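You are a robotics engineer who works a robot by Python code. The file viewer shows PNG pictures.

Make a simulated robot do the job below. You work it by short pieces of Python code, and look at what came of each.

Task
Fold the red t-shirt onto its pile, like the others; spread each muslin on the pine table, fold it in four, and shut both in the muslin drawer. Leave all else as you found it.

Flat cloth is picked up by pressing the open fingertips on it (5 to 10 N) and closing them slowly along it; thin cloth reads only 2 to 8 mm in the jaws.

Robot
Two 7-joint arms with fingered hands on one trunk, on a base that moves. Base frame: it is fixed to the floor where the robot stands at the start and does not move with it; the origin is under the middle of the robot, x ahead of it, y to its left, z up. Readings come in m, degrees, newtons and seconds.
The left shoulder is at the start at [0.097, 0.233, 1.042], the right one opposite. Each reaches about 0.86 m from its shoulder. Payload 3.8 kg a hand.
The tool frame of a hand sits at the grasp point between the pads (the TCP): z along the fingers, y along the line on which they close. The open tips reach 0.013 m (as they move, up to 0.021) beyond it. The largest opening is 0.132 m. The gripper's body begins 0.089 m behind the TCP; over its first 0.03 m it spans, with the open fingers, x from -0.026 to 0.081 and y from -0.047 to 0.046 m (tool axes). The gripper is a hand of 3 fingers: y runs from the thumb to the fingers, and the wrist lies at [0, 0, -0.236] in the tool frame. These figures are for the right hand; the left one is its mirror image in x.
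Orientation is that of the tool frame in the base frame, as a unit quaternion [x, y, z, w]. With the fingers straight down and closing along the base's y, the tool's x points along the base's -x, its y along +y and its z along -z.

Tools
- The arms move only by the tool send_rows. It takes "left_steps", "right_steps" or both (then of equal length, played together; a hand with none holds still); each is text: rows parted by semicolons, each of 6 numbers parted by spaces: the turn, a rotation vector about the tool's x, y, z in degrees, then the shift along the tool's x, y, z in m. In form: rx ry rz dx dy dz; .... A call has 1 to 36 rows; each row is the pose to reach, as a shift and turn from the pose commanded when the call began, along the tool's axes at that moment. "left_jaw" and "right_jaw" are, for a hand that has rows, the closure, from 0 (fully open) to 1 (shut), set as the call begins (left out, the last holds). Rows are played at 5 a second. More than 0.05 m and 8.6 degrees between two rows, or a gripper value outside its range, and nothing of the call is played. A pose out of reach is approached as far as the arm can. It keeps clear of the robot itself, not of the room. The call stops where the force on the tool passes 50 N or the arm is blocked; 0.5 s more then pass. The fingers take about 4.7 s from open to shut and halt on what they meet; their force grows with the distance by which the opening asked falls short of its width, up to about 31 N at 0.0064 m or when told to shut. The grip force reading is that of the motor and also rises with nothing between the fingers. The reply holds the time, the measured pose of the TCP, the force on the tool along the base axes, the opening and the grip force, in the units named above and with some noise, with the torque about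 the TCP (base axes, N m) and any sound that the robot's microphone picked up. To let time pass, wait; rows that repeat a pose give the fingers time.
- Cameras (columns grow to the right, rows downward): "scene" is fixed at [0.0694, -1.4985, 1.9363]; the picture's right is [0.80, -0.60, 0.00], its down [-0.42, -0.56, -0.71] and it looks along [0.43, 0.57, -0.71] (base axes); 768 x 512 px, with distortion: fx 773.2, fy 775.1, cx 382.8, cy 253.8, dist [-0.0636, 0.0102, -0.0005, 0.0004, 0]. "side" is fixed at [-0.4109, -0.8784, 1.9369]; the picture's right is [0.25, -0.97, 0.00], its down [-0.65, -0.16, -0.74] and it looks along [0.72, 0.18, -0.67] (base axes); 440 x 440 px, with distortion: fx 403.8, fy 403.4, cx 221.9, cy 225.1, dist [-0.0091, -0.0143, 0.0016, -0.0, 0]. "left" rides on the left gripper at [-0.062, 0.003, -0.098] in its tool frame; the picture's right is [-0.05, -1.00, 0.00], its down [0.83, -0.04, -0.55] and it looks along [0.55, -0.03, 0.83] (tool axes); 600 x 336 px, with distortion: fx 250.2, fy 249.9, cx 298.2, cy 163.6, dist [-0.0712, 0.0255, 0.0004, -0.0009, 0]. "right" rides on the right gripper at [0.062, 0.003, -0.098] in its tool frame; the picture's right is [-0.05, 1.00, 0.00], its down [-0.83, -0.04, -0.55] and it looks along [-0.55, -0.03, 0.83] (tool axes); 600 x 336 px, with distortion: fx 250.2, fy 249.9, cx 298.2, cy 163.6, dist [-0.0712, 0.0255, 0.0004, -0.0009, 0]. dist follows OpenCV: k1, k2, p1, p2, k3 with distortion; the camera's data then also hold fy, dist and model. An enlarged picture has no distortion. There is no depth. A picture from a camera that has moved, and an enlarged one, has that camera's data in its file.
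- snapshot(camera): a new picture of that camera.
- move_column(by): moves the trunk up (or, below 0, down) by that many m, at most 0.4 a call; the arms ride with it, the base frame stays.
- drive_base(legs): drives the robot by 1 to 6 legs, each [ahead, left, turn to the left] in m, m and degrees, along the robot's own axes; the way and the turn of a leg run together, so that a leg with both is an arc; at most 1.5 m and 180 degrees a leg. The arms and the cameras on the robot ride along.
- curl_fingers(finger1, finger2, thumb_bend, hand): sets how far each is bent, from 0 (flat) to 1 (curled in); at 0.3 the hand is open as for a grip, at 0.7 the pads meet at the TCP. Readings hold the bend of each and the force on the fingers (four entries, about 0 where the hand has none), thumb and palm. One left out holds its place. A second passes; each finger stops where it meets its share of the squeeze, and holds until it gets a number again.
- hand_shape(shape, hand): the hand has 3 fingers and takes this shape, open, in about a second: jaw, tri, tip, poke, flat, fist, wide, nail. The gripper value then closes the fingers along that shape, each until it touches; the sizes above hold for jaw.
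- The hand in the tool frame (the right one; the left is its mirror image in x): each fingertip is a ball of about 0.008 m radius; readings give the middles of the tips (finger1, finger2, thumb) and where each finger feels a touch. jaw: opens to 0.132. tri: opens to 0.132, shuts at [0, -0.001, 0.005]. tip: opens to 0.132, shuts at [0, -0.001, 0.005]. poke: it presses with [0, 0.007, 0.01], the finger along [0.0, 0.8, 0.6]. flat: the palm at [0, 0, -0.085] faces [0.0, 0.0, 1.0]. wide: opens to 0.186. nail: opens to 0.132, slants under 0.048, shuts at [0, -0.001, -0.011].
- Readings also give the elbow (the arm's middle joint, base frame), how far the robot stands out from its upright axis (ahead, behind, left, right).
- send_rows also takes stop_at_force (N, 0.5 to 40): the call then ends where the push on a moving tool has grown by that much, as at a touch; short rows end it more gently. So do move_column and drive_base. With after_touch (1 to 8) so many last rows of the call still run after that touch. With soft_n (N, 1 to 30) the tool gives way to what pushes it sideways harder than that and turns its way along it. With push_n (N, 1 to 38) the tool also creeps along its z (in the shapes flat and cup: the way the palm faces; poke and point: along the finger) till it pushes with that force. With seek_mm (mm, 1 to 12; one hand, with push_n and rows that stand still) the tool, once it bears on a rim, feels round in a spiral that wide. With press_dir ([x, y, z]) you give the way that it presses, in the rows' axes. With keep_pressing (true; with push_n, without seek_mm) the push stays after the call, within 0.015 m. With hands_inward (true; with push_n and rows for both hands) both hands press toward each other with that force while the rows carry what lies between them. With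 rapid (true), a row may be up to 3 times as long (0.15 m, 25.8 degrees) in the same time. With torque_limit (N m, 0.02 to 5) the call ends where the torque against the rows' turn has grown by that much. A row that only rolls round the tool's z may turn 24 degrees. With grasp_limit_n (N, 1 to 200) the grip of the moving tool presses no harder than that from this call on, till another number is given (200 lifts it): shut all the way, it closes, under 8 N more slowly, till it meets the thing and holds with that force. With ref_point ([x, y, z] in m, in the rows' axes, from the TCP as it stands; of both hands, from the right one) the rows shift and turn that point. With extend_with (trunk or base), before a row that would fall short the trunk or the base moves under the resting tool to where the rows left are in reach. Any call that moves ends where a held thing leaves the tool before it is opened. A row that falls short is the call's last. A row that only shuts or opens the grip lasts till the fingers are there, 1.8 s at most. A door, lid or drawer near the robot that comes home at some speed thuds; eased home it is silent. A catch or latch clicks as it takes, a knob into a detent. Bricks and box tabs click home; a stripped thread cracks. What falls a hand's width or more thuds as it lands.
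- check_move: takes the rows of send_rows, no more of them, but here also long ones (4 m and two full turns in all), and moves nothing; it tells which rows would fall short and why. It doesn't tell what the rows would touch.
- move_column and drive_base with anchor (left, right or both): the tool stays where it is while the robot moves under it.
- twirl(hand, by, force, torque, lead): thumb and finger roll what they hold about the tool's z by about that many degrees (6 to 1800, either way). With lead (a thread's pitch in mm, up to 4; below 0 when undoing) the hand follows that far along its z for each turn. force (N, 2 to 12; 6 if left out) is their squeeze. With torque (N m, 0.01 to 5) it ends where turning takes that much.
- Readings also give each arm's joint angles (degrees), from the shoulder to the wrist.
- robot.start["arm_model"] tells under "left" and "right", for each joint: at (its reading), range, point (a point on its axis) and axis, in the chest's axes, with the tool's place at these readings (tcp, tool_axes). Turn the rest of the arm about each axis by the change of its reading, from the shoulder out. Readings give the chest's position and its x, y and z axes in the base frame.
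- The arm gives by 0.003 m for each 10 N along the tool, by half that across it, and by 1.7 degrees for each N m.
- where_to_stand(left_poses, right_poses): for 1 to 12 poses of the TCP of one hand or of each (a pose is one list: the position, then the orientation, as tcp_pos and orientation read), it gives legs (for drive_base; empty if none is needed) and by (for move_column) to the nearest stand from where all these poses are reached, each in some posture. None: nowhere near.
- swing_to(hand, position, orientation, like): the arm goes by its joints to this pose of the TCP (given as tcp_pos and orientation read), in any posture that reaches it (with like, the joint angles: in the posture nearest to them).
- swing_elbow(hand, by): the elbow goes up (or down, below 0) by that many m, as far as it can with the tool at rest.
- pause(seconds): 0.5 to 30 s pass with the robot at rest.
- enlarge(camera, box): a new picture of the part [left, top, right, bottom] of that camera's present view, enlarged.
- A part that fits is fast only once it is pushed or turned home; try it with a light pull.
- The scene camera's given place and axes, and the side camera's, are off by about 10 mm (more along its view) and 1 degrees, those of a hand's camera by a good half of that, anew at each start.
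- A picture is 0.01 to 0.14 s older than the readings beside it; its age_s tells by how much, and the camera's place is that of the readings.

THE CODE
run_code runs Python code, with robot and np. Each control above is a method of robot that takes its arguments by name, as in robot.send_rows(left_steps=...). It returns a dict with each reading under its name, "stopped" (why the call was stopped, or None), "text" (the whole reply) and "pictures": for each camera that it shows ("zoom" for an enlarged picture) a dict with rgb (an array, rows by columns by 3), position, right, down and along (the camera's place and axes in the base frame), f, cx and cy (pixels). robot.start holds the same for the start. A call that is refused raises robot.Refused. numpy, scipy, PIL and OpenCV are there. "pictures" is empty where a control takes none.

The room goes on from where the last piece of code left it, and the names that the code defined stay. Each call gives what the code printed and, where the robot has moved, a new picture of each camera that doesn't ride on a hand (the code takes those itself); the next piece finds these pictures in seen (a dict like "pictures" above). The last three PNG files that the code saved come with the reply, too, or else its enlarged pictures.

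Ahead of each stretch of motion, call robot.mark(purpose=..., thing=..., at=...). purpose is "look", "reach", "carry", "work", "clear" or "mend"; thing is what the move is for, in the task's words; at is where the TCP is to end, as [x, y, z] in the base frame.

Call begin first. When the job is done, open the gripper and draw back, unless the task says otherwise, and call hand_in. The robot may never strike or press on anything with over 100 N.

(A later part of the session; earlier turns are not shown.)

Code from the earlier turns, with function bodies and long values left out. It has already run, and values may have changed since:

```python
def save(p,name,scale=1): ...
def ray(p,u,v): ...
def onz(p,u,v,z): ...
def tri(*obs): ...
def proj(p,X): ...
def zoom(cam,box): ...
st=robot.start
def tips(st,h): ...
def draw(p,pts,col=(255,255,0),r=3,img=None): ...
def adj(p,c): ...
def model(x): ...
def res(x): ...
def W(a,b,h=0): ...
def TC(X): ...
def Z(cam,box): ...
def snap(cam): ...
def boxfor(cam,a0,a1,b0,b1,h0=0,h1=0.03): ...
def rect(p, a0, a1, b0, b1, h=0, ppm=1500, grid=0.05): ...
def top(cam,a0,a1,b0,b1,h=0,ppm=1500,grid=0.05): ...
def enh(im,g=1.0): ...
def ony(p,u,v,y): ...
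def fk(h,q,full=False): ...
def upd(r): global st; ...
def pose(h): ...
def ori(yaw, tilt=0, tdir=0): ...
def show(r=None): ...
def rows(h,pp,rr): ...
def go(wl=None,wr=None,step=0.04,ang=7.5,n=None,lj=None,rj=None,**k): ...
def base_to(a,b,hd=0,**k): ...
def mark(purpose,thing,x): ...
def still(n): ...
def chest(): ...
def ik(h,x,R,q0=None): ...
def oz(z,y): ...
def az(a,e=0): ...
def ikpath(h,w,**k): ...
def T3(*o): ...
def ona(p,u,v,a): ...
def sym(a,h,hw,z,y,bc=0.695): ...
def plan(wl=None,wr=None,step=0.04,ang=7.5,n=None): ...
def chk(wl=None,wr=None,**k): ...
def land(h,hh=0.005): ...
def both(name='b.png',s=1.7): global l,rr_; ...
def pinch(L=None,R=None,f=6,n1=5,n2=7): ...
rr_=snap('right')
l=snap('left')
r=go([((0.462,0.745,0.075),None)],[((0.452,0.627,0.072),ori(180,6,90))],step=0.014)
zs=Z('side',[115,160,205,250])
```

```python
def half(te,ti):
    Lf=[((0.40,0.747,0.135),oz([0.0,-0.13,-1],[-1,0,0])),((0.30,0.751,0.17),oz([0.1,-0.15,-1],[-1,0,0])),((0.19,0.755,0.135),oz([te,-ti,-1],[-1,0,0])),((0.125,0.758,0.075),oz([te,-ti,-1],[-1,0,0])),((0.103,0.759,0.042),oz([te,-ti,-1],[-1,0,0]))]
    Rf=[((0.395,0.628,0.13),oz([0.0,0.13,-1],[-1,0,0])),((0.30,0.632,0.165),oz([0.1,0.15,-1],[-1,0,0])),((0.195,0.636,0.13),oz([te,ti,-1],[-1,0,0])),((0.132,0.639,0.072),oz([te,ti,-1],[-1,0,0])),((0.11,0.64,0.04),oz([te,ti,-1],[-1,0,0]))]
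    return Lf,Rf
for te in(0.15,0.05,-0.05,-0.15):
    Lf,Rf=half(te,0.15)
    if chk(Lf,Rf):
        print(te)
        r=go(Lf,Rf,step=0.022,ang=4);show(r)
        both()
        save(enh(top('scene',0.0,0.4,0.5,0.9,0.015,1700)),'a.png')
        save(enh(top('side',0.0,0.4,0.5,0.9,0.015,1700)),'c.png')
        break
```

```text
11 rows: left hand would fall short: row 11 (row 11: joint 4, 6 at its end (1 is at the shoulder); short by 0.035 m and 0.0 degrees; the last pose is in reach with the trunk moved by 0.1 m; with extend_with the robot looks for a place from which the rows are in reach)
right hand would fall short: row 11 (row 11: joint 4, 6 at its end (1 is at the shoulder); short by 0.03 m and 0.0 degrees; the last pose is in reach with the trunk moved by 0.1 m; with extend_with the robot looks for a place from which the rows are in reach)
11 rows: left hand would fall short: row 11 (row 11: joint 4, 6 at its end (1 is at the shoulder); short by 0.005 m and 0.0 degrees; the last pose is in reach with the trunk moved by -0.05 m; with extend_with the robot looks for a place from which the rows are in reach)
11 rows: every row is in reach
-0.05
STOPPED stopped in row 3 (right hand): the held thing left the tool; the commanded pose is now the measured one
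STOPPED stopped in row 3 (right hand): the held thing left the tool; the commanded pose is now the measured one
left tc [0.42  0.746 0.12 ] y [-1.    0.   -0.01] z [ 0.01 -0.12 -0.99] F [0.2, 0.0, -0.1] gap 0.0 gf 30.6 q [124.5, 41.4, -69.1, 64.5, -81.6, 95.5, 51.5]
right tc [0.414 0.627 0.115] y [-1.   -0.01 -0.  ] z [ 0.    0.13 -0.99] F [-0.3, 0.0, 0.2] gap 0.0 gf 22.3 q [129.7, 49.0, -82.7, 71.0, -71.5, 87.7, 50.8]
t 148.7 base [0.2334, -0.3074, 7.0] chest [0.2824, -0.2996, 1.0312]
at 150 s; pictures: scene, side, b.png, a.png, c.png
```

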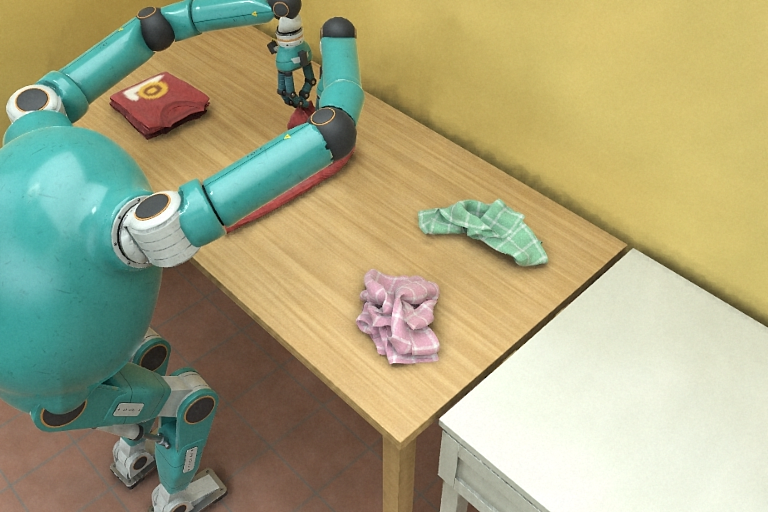

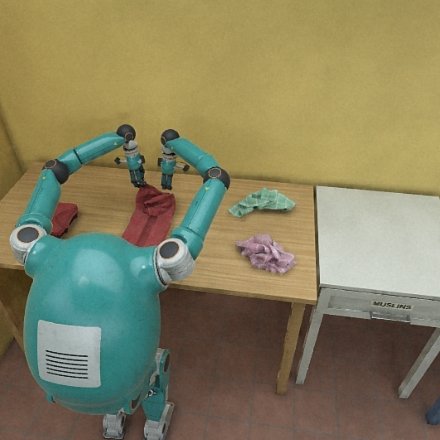

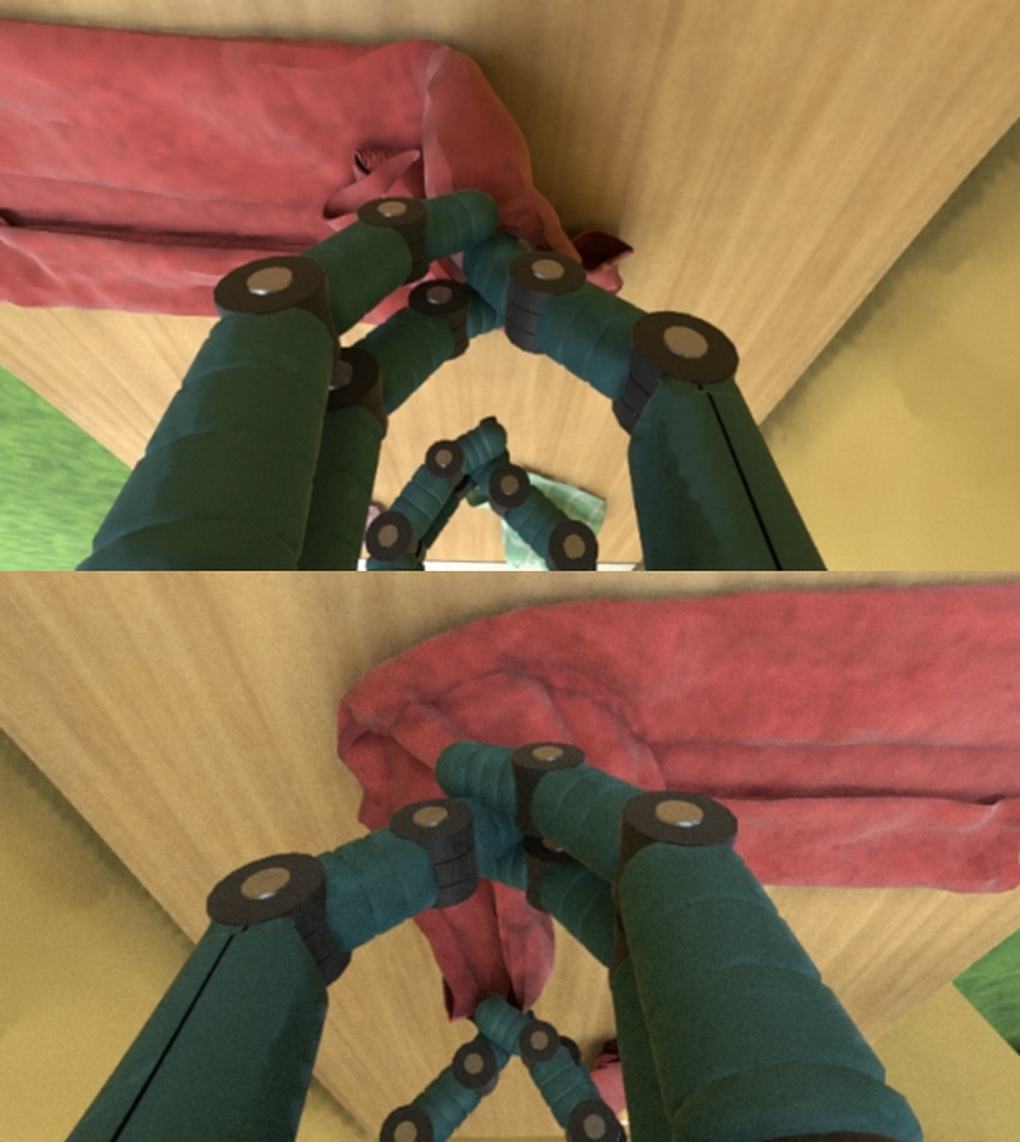

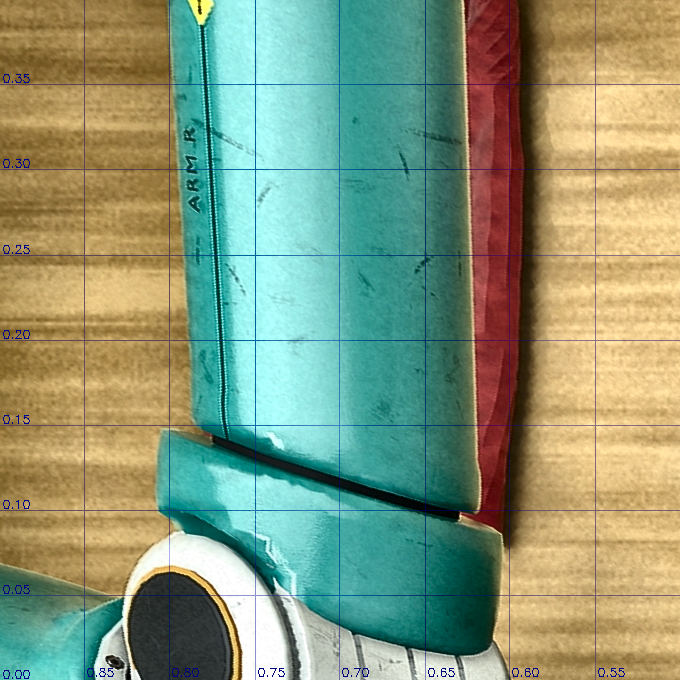

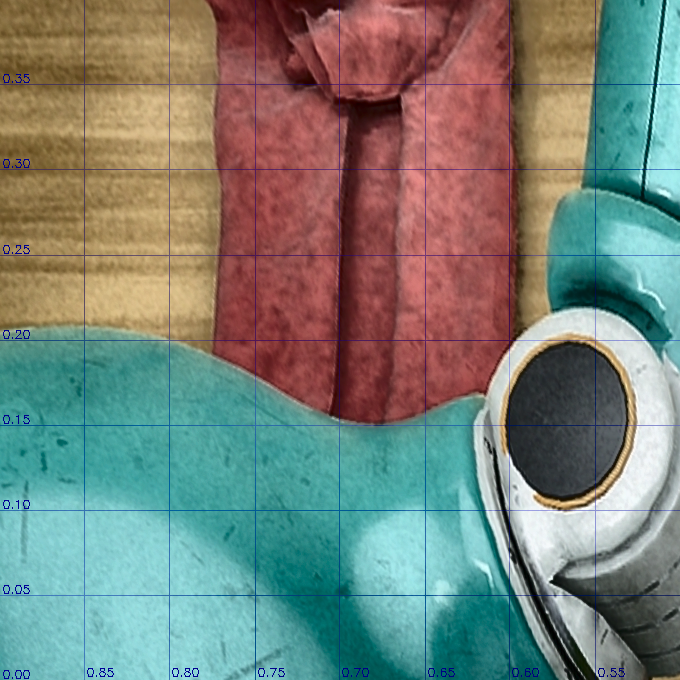

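```python
print(st['left_fingertips'],st['right_fingertips'])
zs=Z('side',[125,165,190,230]);save(enh(zs['rgb']),'a.png',2.3)
zr_=zoom('right',[170,10,400,270]);save(enh(zr_['rgb']),'b.png',2)
zl=zoom('left',[200,10,420,230]);save(enh(zl['rgb']),'c.png',2)
```

```text
[[-0.0119, 0.0099, 0.005], [0.0125, -0.0022, 0.0021], [0.0006, 0.0024, 0.0011]] [[0.011, -0.0041, 0.0009], [-0.012, -0.0008, 0.0018], [0.0, 0.0029, -0.0004]]
at 154 s; pictures: a.png, b.png, c.png
```

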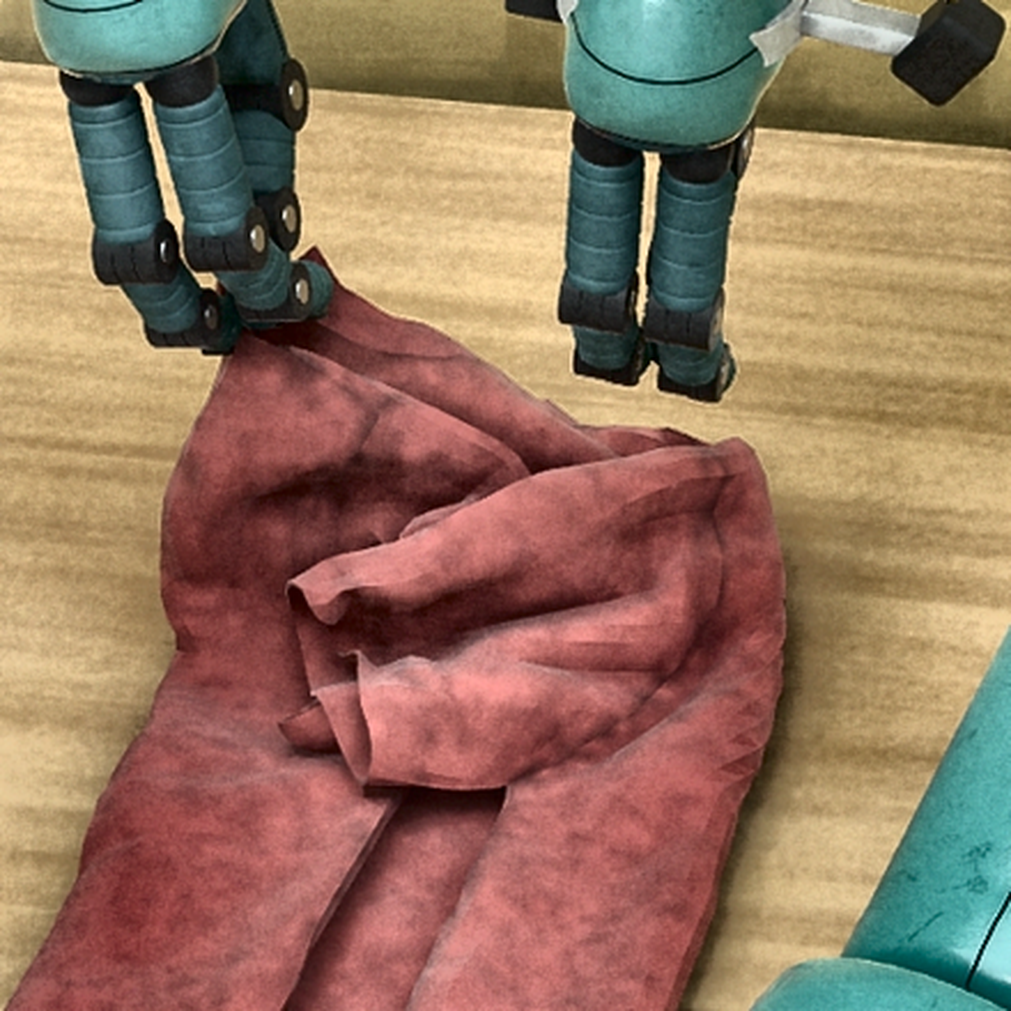

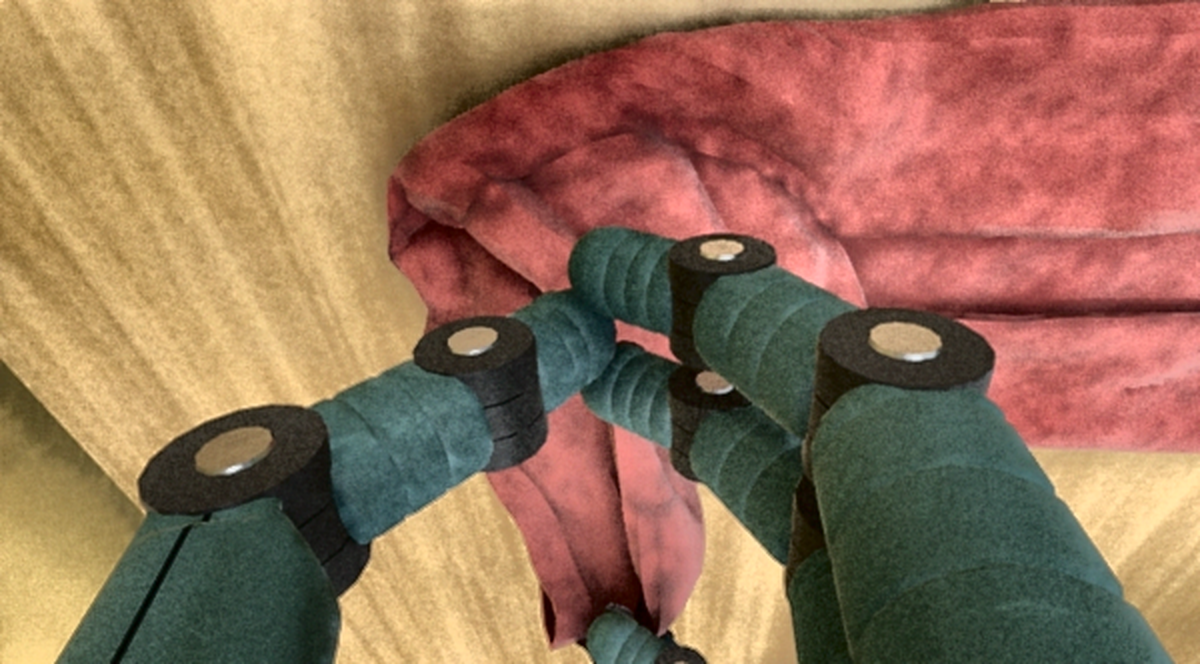

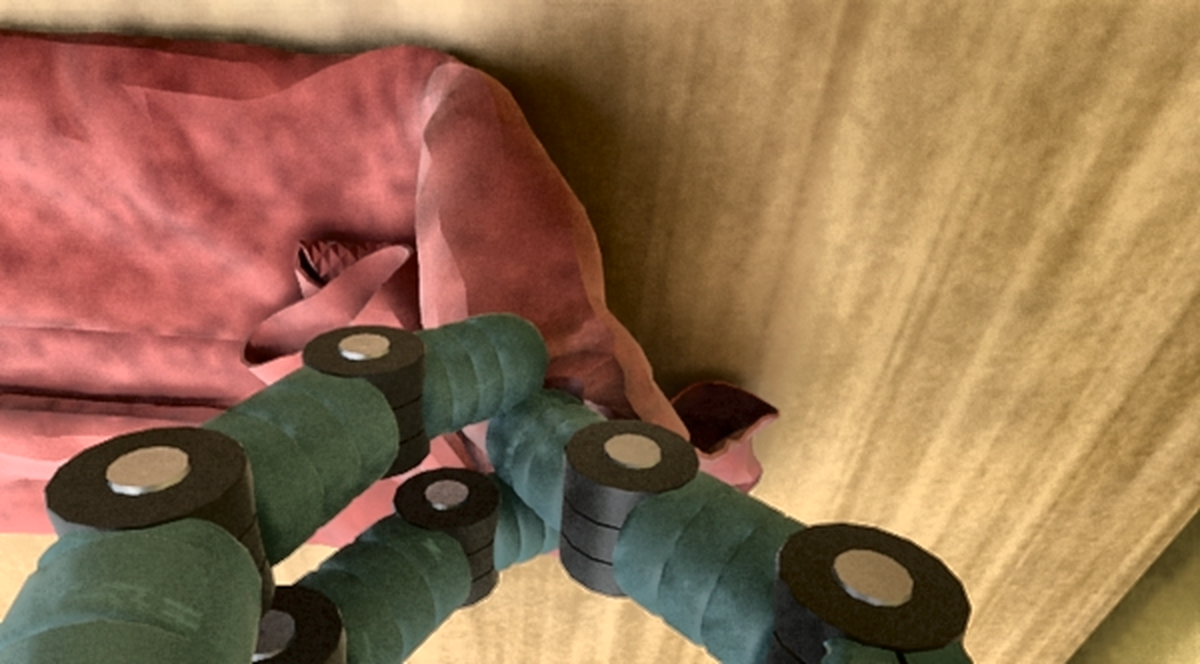

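```python
print(T3((zs,742,440,2.3),(zr_,395,178,2)),T3((zs,668,428,2.3),(zr_,390,255,2)),T3((zs,690,452,2.3),(zr_,462,222,2)),T3((zs,530,770,2.3),(zr_,835,235,2)))
```

```text
(array([0.4817, 0.6246, 0.0316]), [0.0061, 0.0061]) (array([0.4959, 0.6527, 0.0214]), [0.0049, 0.0049]) (array([0.4637, 0.6352, 0.0391]), [0.0059, 0.0059]) (array([0.3473, 0.6545, 0.0163]), [0.0047, 0.0047])
at 154 s; pictures: none, as the robot has not moved
```

```python
mark('mend','red t-shirt',(0.478,0.634,0.021))
r=go(wr=[((0.45,0.63,0.095),ori(180,4,90)),((0.48,0.634,0.062),ori(180,0,90))],n=9,rj=0.6)
r=go(wr=[((0.48,0.634,0.021),None)],step=0.01,stop_at_force=5);show(r)
both()
```

```text
left tc [0.42  0.746 0.12 ] y [-1.  0. -0.] z [ 0.   -0.12 -0.99] F [-0.1, 0.0, -0.3] gap 0.0 gf 31.2 q [124.5, 41.4, -69.1, 64.4, -81.6, 95.6, 51.4]
right tc [0.48  0.635 0.021] y [-1. -0.  0.] z [-0.  0. -1.] F [-0.2, 0.0, 0.7] gap 0.053 gf 0.0 q [124.0, 30.1, -87.5, 40.1, -77.4, 86.8, 36.6]
t 158.5 base [0.2334, -0.3074, 7.0] chest [0.282, -0.2996, 1.0312]
at 159 s; pictures: scene, side, b.png
```

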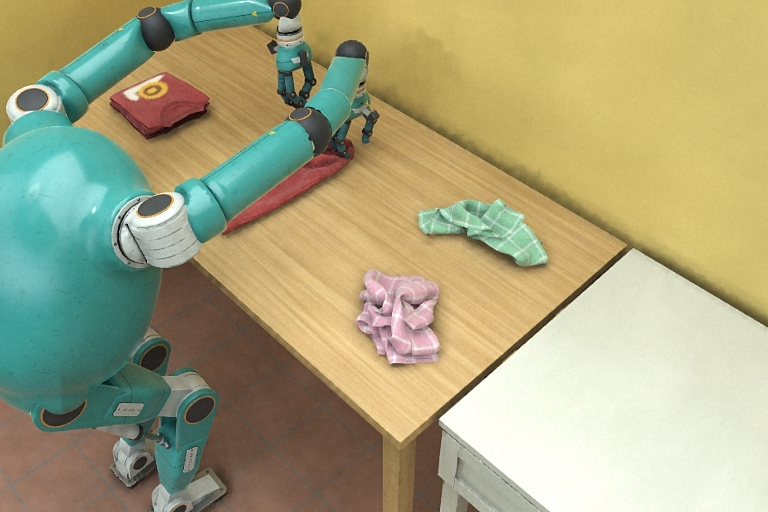

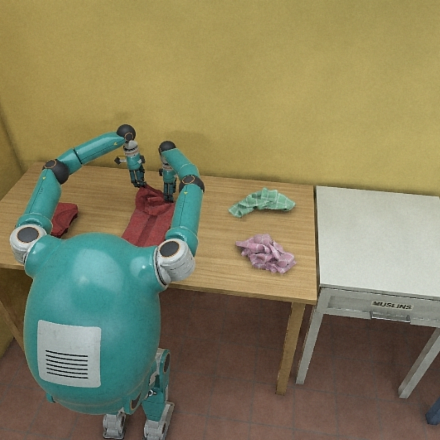

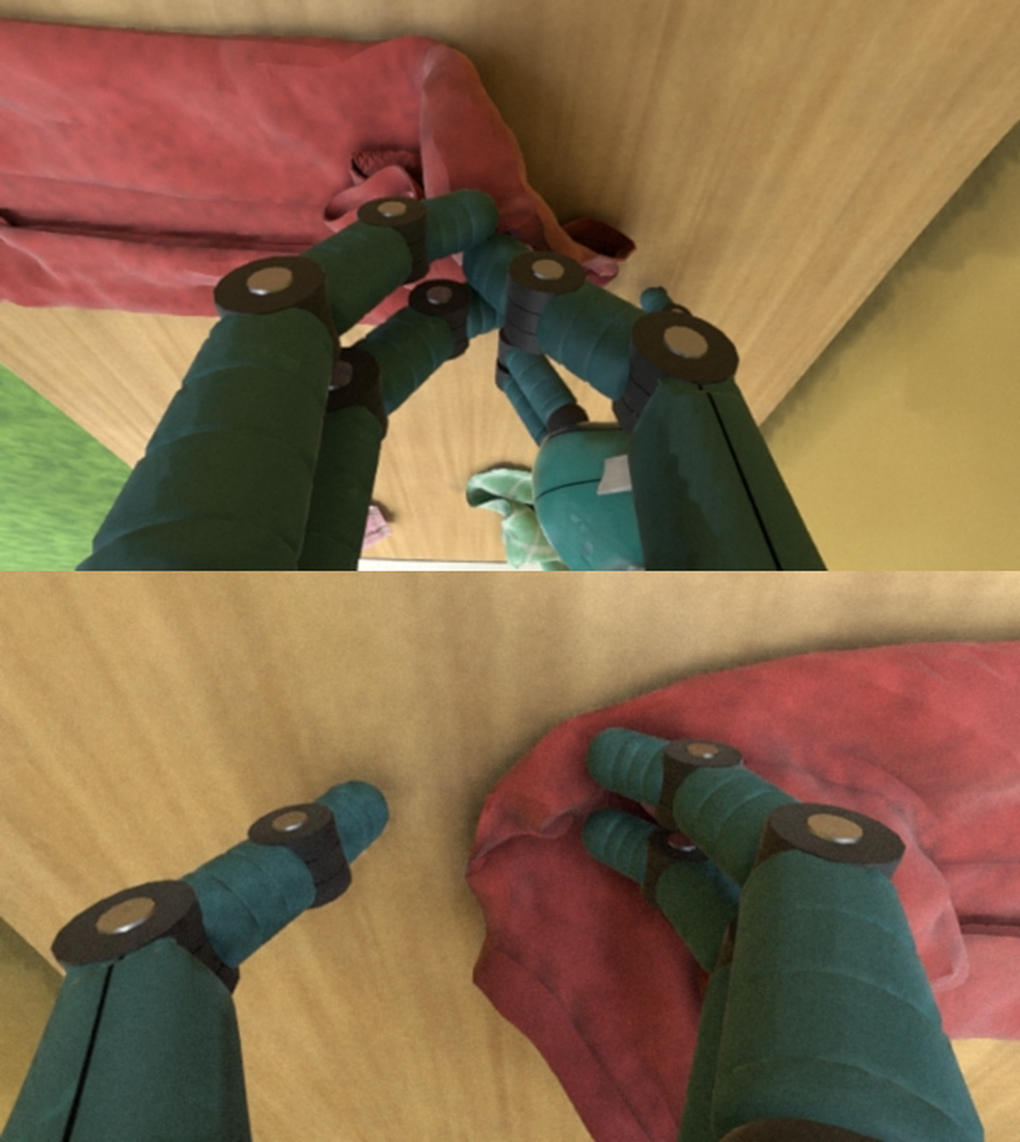

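```python
r=go(wr=[((0.472,0.642,0.021),None)],n=6,rj=1,grasp_limit_n=15)
r=upd(robot.send_rows(right_steps=still(4)));show(r);print(st['right_fingertips'])
both()
```

```text
left tc [0.42  0.746 0.12 ] y [-1.  0. -0.] z [ 0.   -0.12 -0.99] F [-0.1, 0.2, -0.2] gap 0.0 gf 30.9 q [124.5, 41.4, -69.1, 64.4, -81.6, 95.6, 51.4]
right tc [0.472 0.642 0.021] y [-1. -0.  0.] z [-0.  0. -1.] F [-0.4, 0.0, 1.3] gap 0.0 gf 14.9 q [124.1, 31.1, -87.5, 43.9, -77.5, 86.3, 39.3]
t 165.0 base [0.2334, -0.3074, 7.0] chest [0.282, -0.2996, 1.0312]
[[0.012, -0.0005, 0.0034], [-0.0125, 0.0073, 0.0058], [-0.0003, -0.0055, 0.003]]
at 165 s; pictures: scene, side, b.png
```

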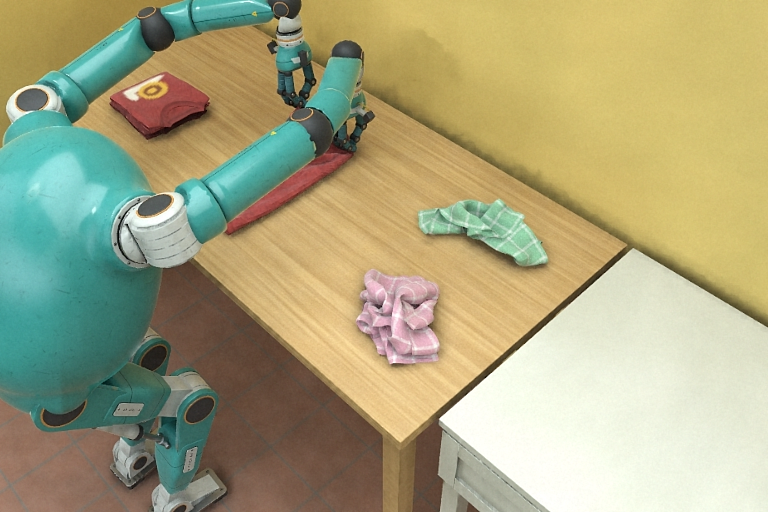

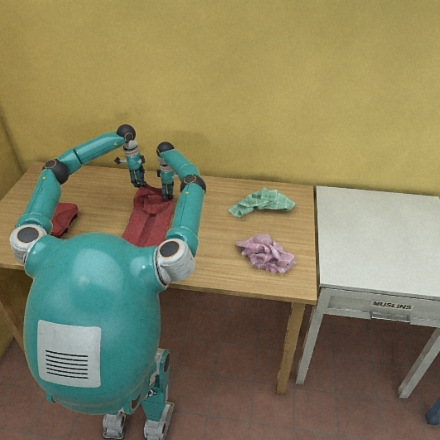

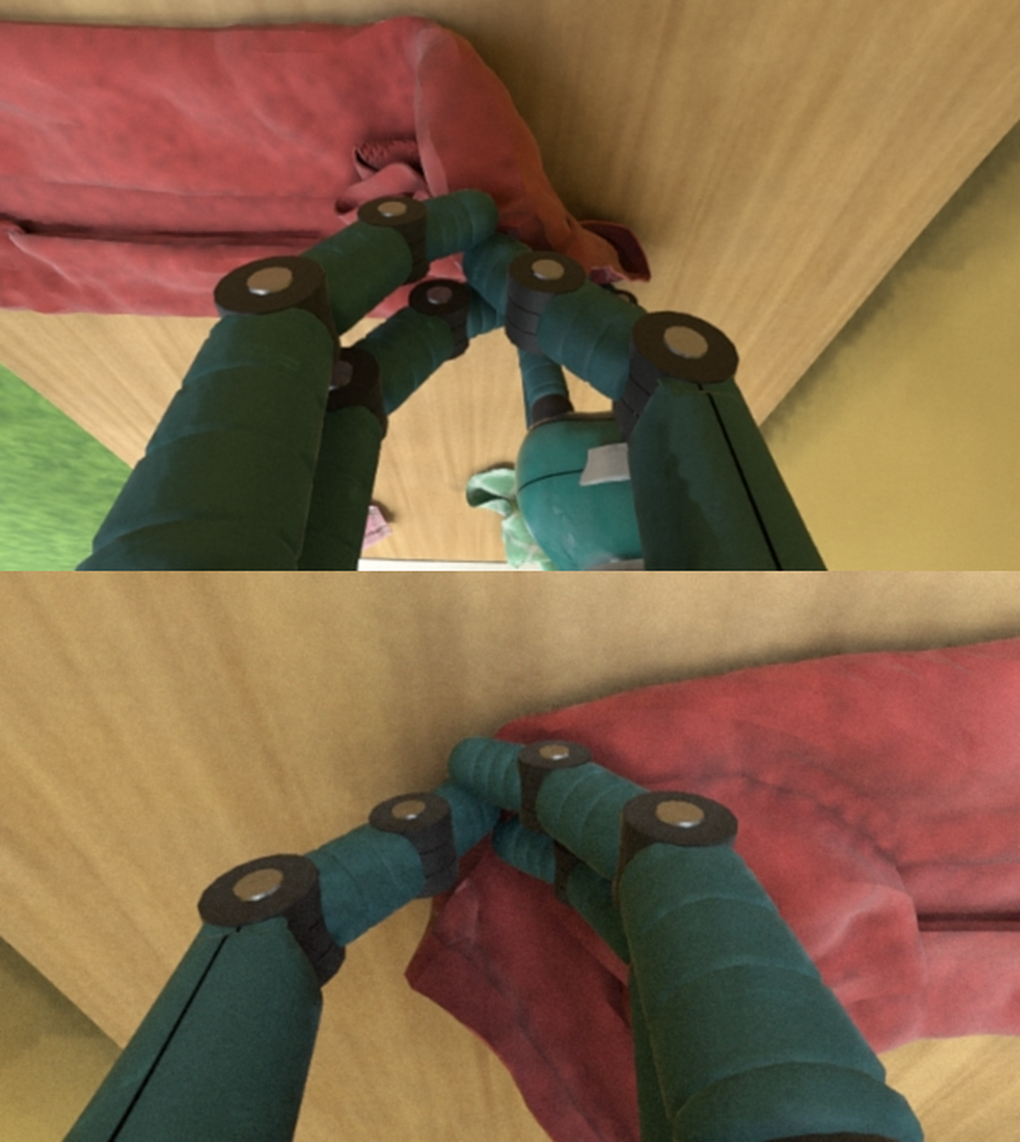

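```python
mark('work','red t-shirt',(0.11,0.628,0.04))
r=go([((0.418,0.748,0.12),None)],[((0.42,0.615,0.112),oz([0.0,0.13,-1],[-1,0,0]))],step=0.016);show(r);print(st['right_fingertips'])
both()
zs=Z('side',[115,150,205,240]);save(enh(zs['rgb']),'c.png',2)
```

```text
left tc [0.418 0.748 0.121] y [-1.    0.   -0.01] z [ 0.01 -0.12 -0.99] F [-0.1, 0.2, 0.0] gap 0.0 gf 30.7 q [124.3, 42.0, -69.0, 65.4, -81.5, 95.6, 51.8]
right tc [0.42  0.616 0.112] y [-1.  0. -0.] z [ 0.    0.13 -0.99] F [-0.4, 0.0, 0.0] gap 0.0 gf 15.0 q [128.6, 49.6, -81.8, 70.0, -72.3, 88.3, 49.7]
t 166.9 base [0.2334, -0.3074, 7.0] chest [0.2818, -0.2996, 1.0311]
[[0.012, -0.0005, 0.0034], [-0.0125, 0.0073, 0.0058], [-0.0003, -0.0055, 0.003]]
at 167 s; pictures: scene, side, b.png, c.png
```

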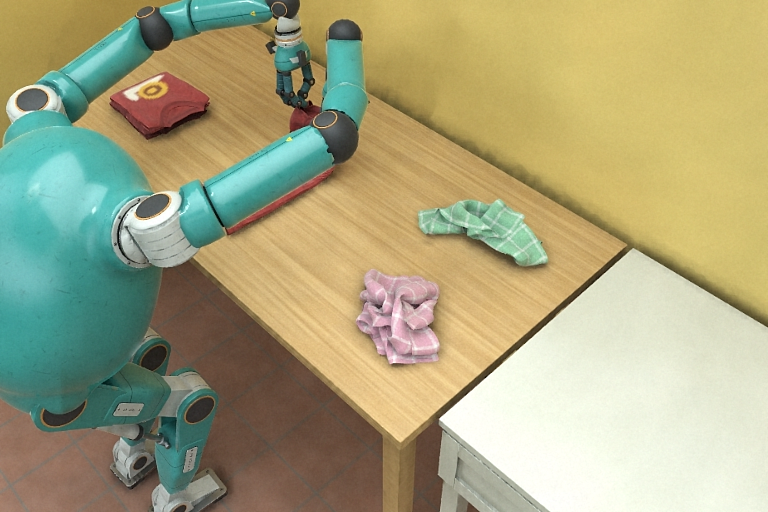

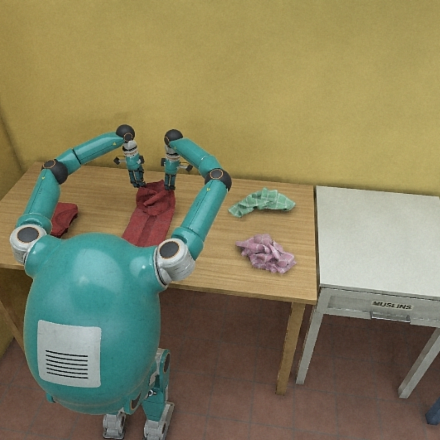

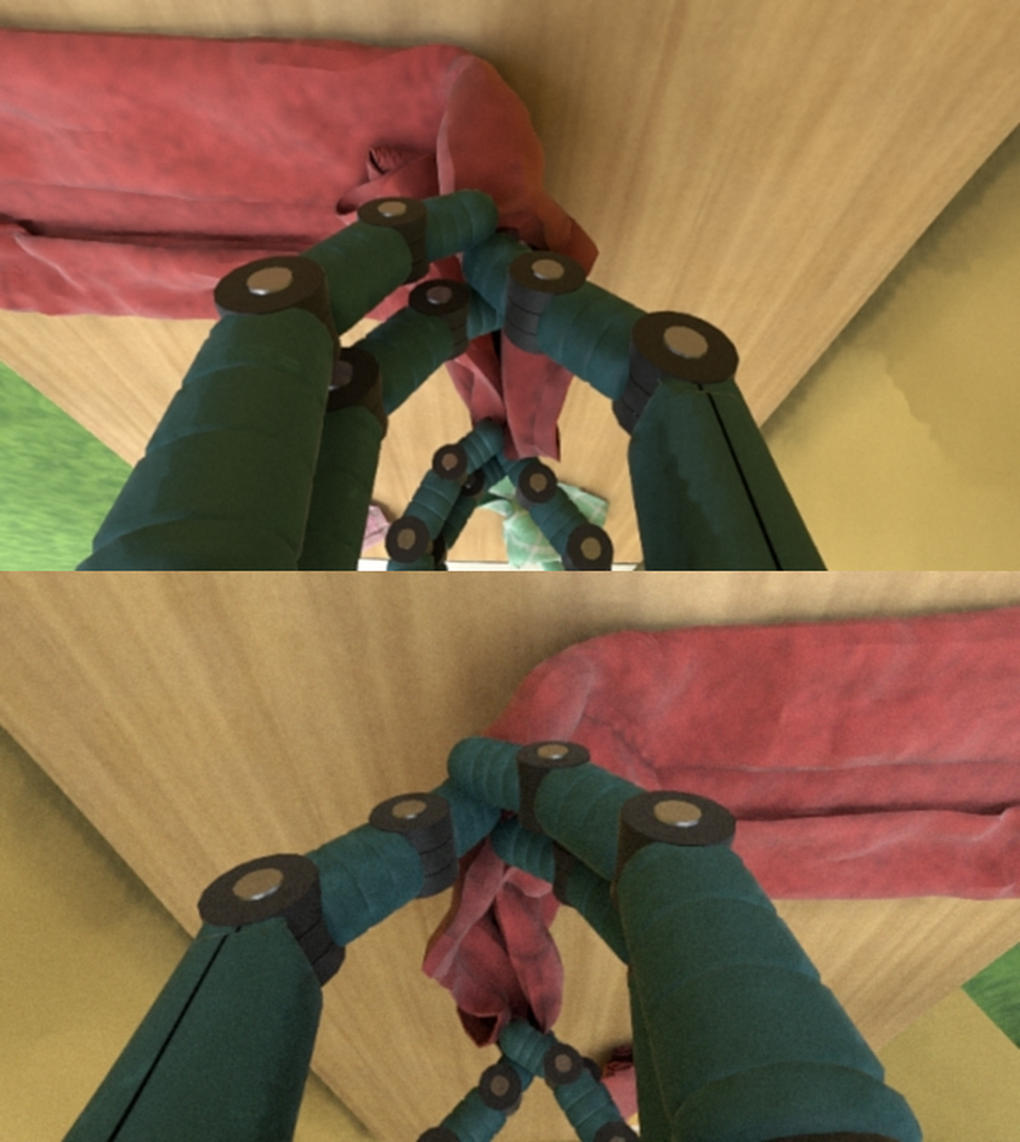

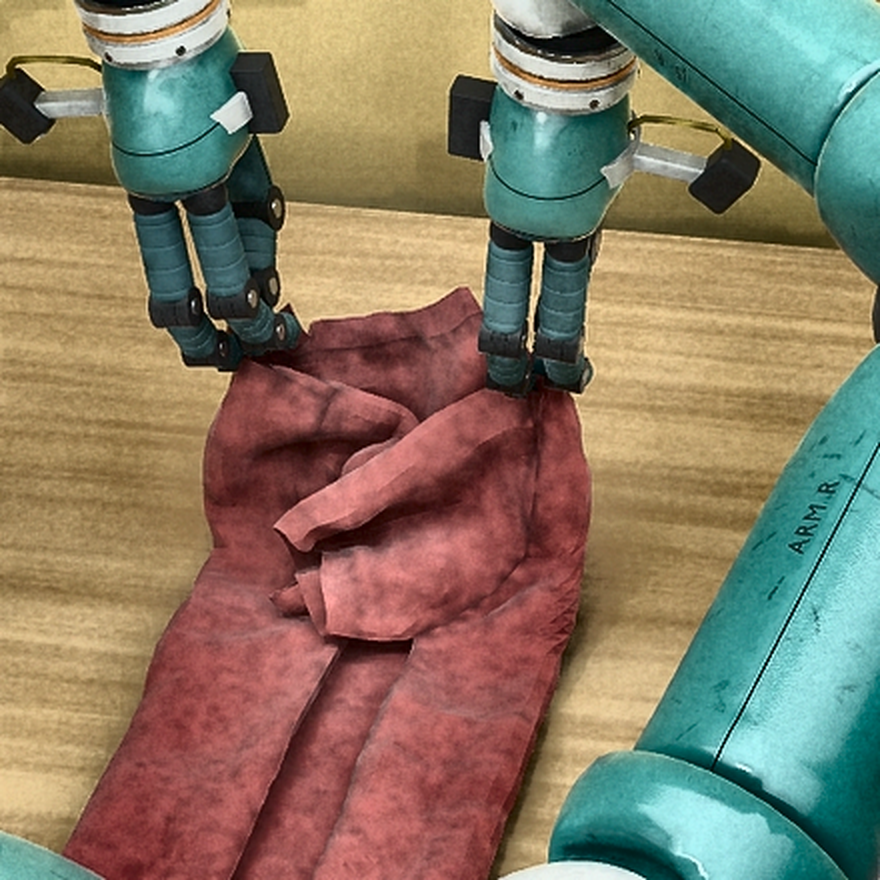

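```python
def Ro(te,ti): return oz([te,ti,-1],[-1,0,0])
Lf=[((0.31,0.755,0.165),Ro(0.05,-0.13)),((0.19,0.759,0.135),Ro(0.0,-0.15)),((0.125,0.761,0.075),Ro(-0.05,-0.15)),((0.103,0.762,0.044),Ro(-0.05,-0.15))]
Rf=[((0.31,0.616,0.16),Ro(0.05,0.13)),((0.193,0.62,0.13),Ro(0.0,0.15)),((0.13,0.622,0.072),Ro(-0.05,0.15)),((0.108,0.623,0.042),Ro(-0.05,0.15))]
if chk(Lf,Rf):
    r=go(Lf,Rf,step=0.022,ang=4);show(r)
    both()
    save(enh(top('scene',0.0,0.4,0.5,0.9,0.015,1700)),'a.png')
    save(enh(top('side',0.0,0.4,0.5,0.9,0.015,1700)),'c.png')
```

```text
10 rows: every row is in reach
left tc [0.103 0.762 0.043] y [-1.    0.01  0.05] z [-0.05 -0.15 -0.99] F [0.0, 0.2, 0.0] gap 0.0 gf 30.8 q [114.4, 59.8, -67.4, 142.1, -81.6, 81.3, 107.8]
right tc [0.108 0.623 0.042] y [-1.   -0.01  0.05] z [-0.05  0.15 -0.99] F [-0.1, 0.0, 0.2] gap 0.0 gf 15.1 q [128.1, 66.1, -83.8, 143.3, -79.2, 69.3, 104.2]
t 171.2 base [0.2335, -0.3074, 7.0] chest [0.2821, -0.2993, 1.0315]
at 172 s; pictures: scene, side, b.png, a.png, c.png
```

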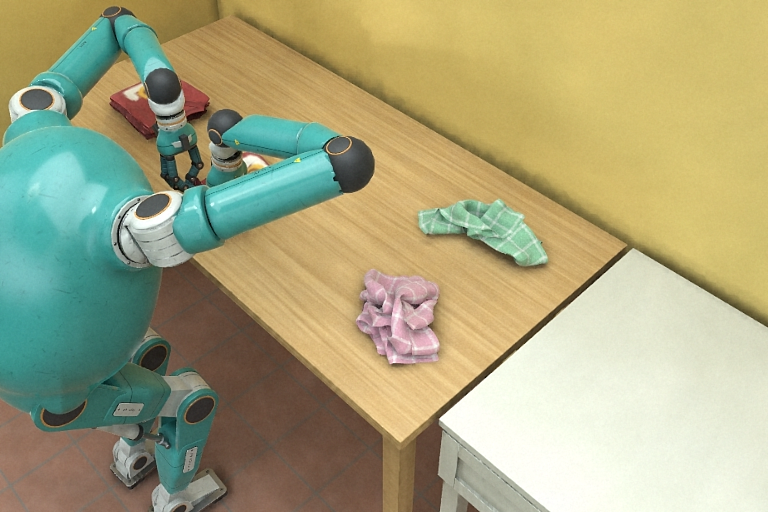

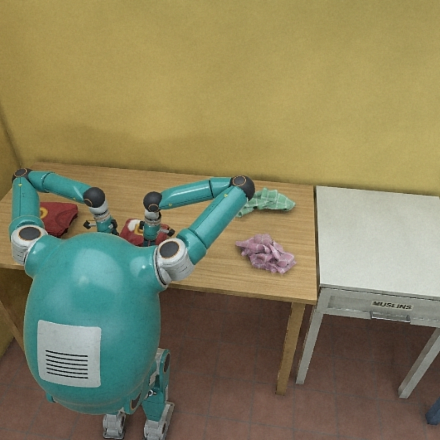

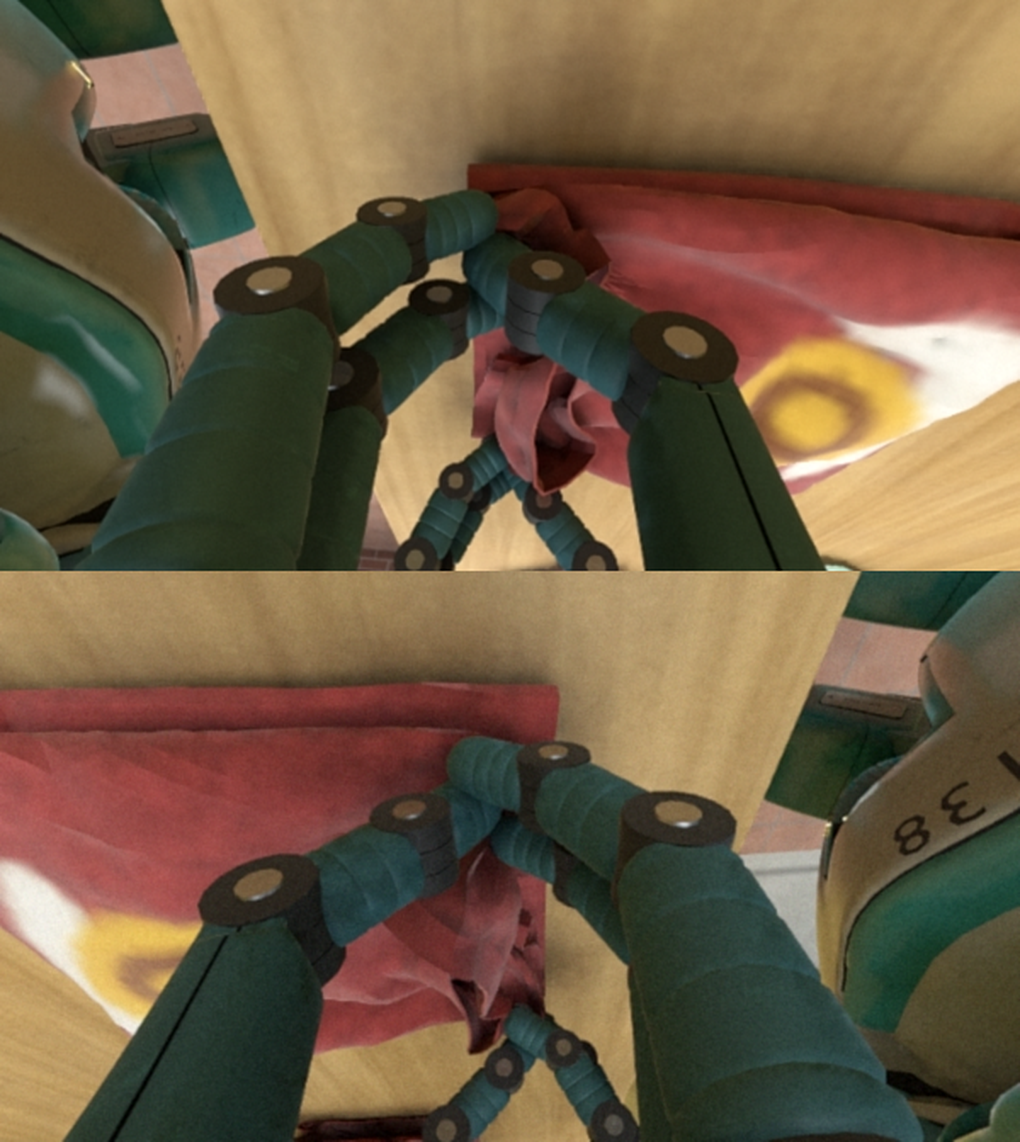

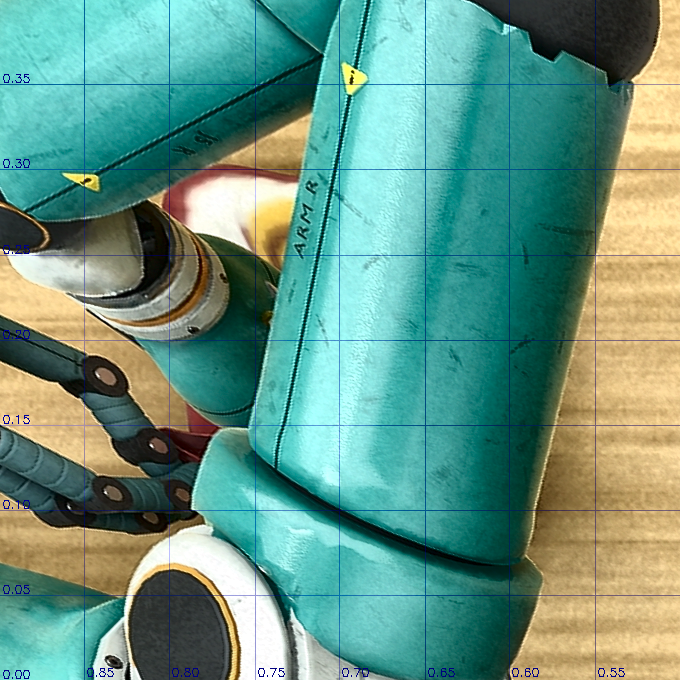

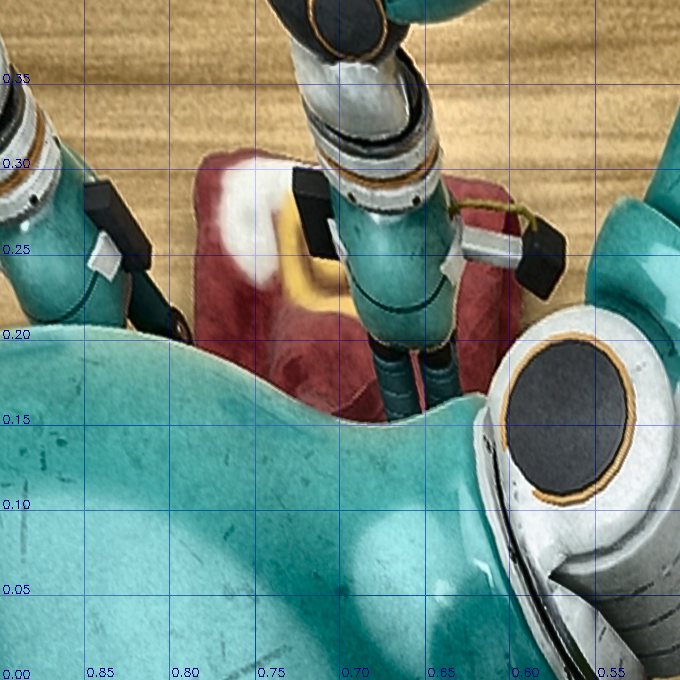

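```python
Lf=[((0.09,0.764,0.05),Ro(-0.13,-0.16)),((0.072,0.768,0.09),Ro(-0.2,-0.18))]
Rf=[((0.095,0.621,0.048),Ro(-0.13,0.16)),((0.075,0.617,0.09),Ro(-0.2,0.18))]
if chk(Lf,Rf):
    mark('clear','red t-shirt',Lf[-1][0])
    r=upd(robot.send_rows(left_steps=still(3),right_steps=still(3),left_jaw=0.86,right_jaw=0.86))
    r=go(Lf,Rf,step=0.01,ang=3);show(r)
    both()
    save(np.hstack([enh(rect(l,0.02,0.32,0.56,0.82,0.012,2000,0.02)),enh(rect(rr_,0.02,0.32,0.56,0.82,0.012,2000,0.02))]),'a.png')
```

```text
2 rows: every row is in reach
left tc [0.071 0.768 0.09 ] y [-0.98  0.04  0.19] z [-0.2  -0.17 -0.97] F [-0.2, 0.2, 0.0] gap 0.0178 gf 0.1 q [116.4, 62.9, -60.2, 140.9, -65.0, 81.9, 103.8]
right tc [0.075 0.617 0.09 ] y [-0.98 -0.03  0.18] z [-0.19  0.17 -0.97] F [0.0, 0.4, 0.2] gap 0.0191 gf 0.1 q [130.4, 70.4, -76.9, 142.7, -61.8, 71.3, 98.2]
t 177.9 base [0.2334, -0.3074, 7.0] chest [0.282, -0.2993, 1.0314]
at 178 s; pictures: scene, side, b.png, a.png
```

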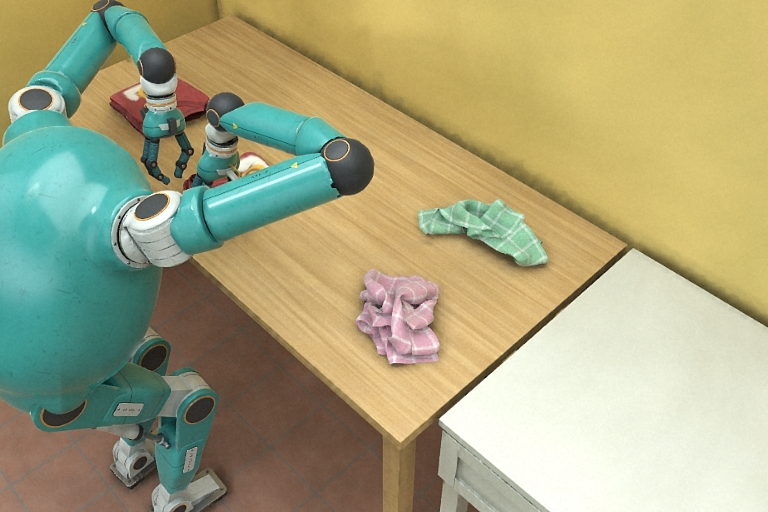

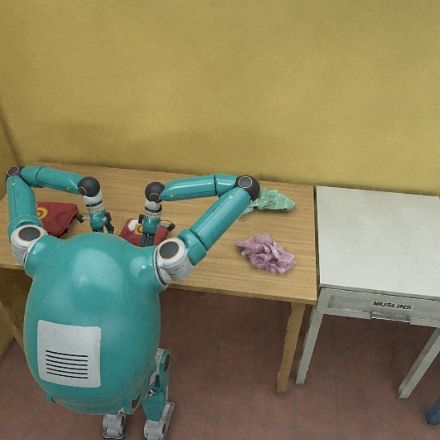

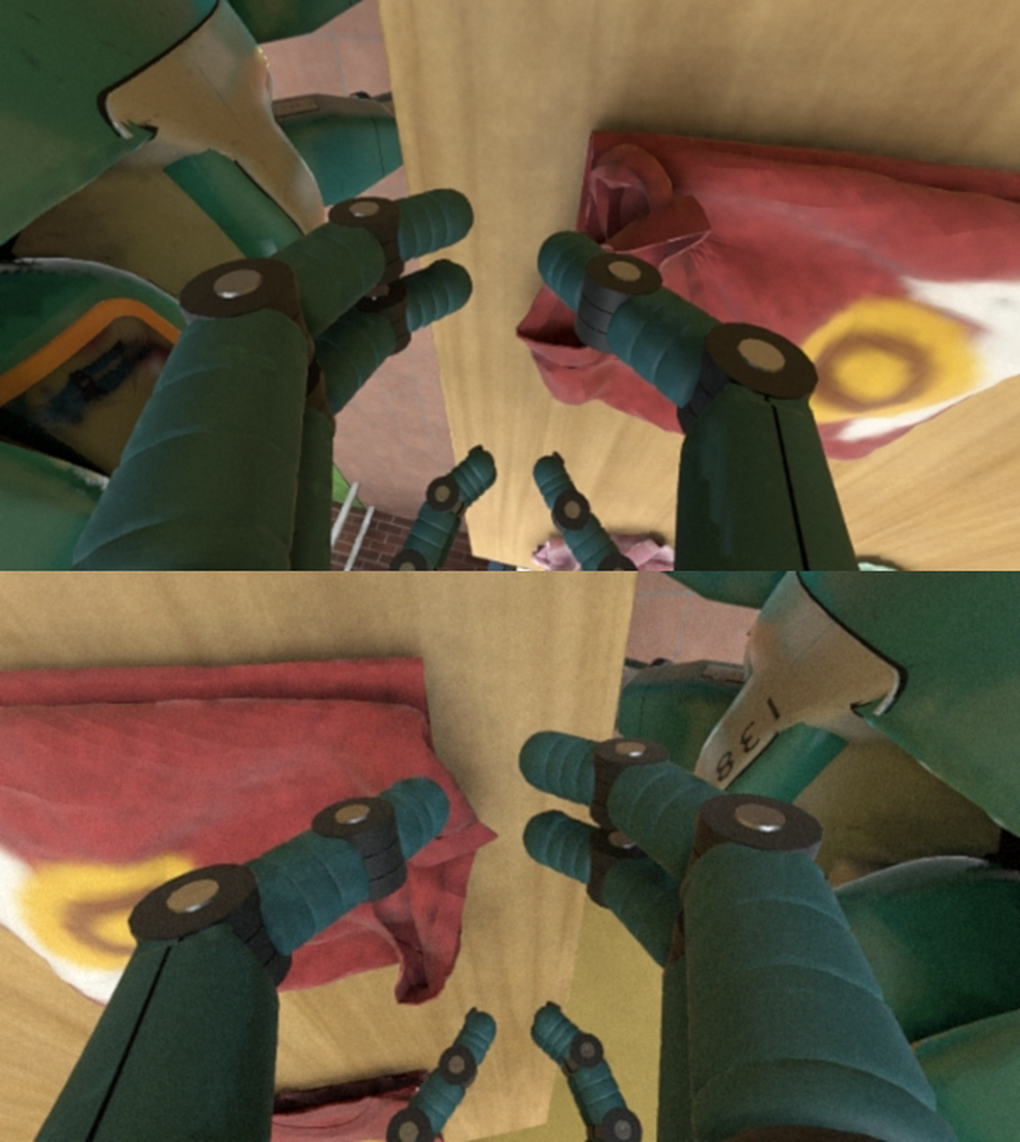

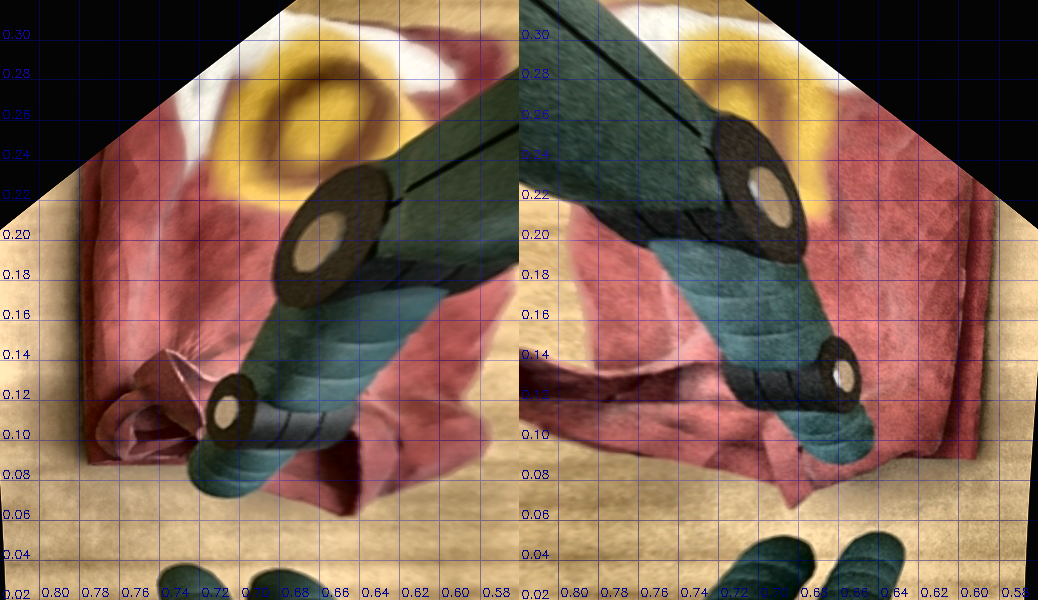

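```python
print(T3((l,710,230,1.7),(rr_,398,1000-571,1.7)))
zl=zoom('left',[290,50,470,250]);save(enh(zl['rgb']),'a.png',2)
zr_=zoom('right',[190,130,310,270]);save(enh(zr_['rgb']),'b.png',2)
zc=Z('scene',[165,150,240,205]);save(enh(zc['rgb']),'c.png',1.5)
```

```text
(array([0.1322, 0.763 , 0.0501]), [0.0004, 0.0004])
at 178 s; pictures: a.png, b.png, c.png
```

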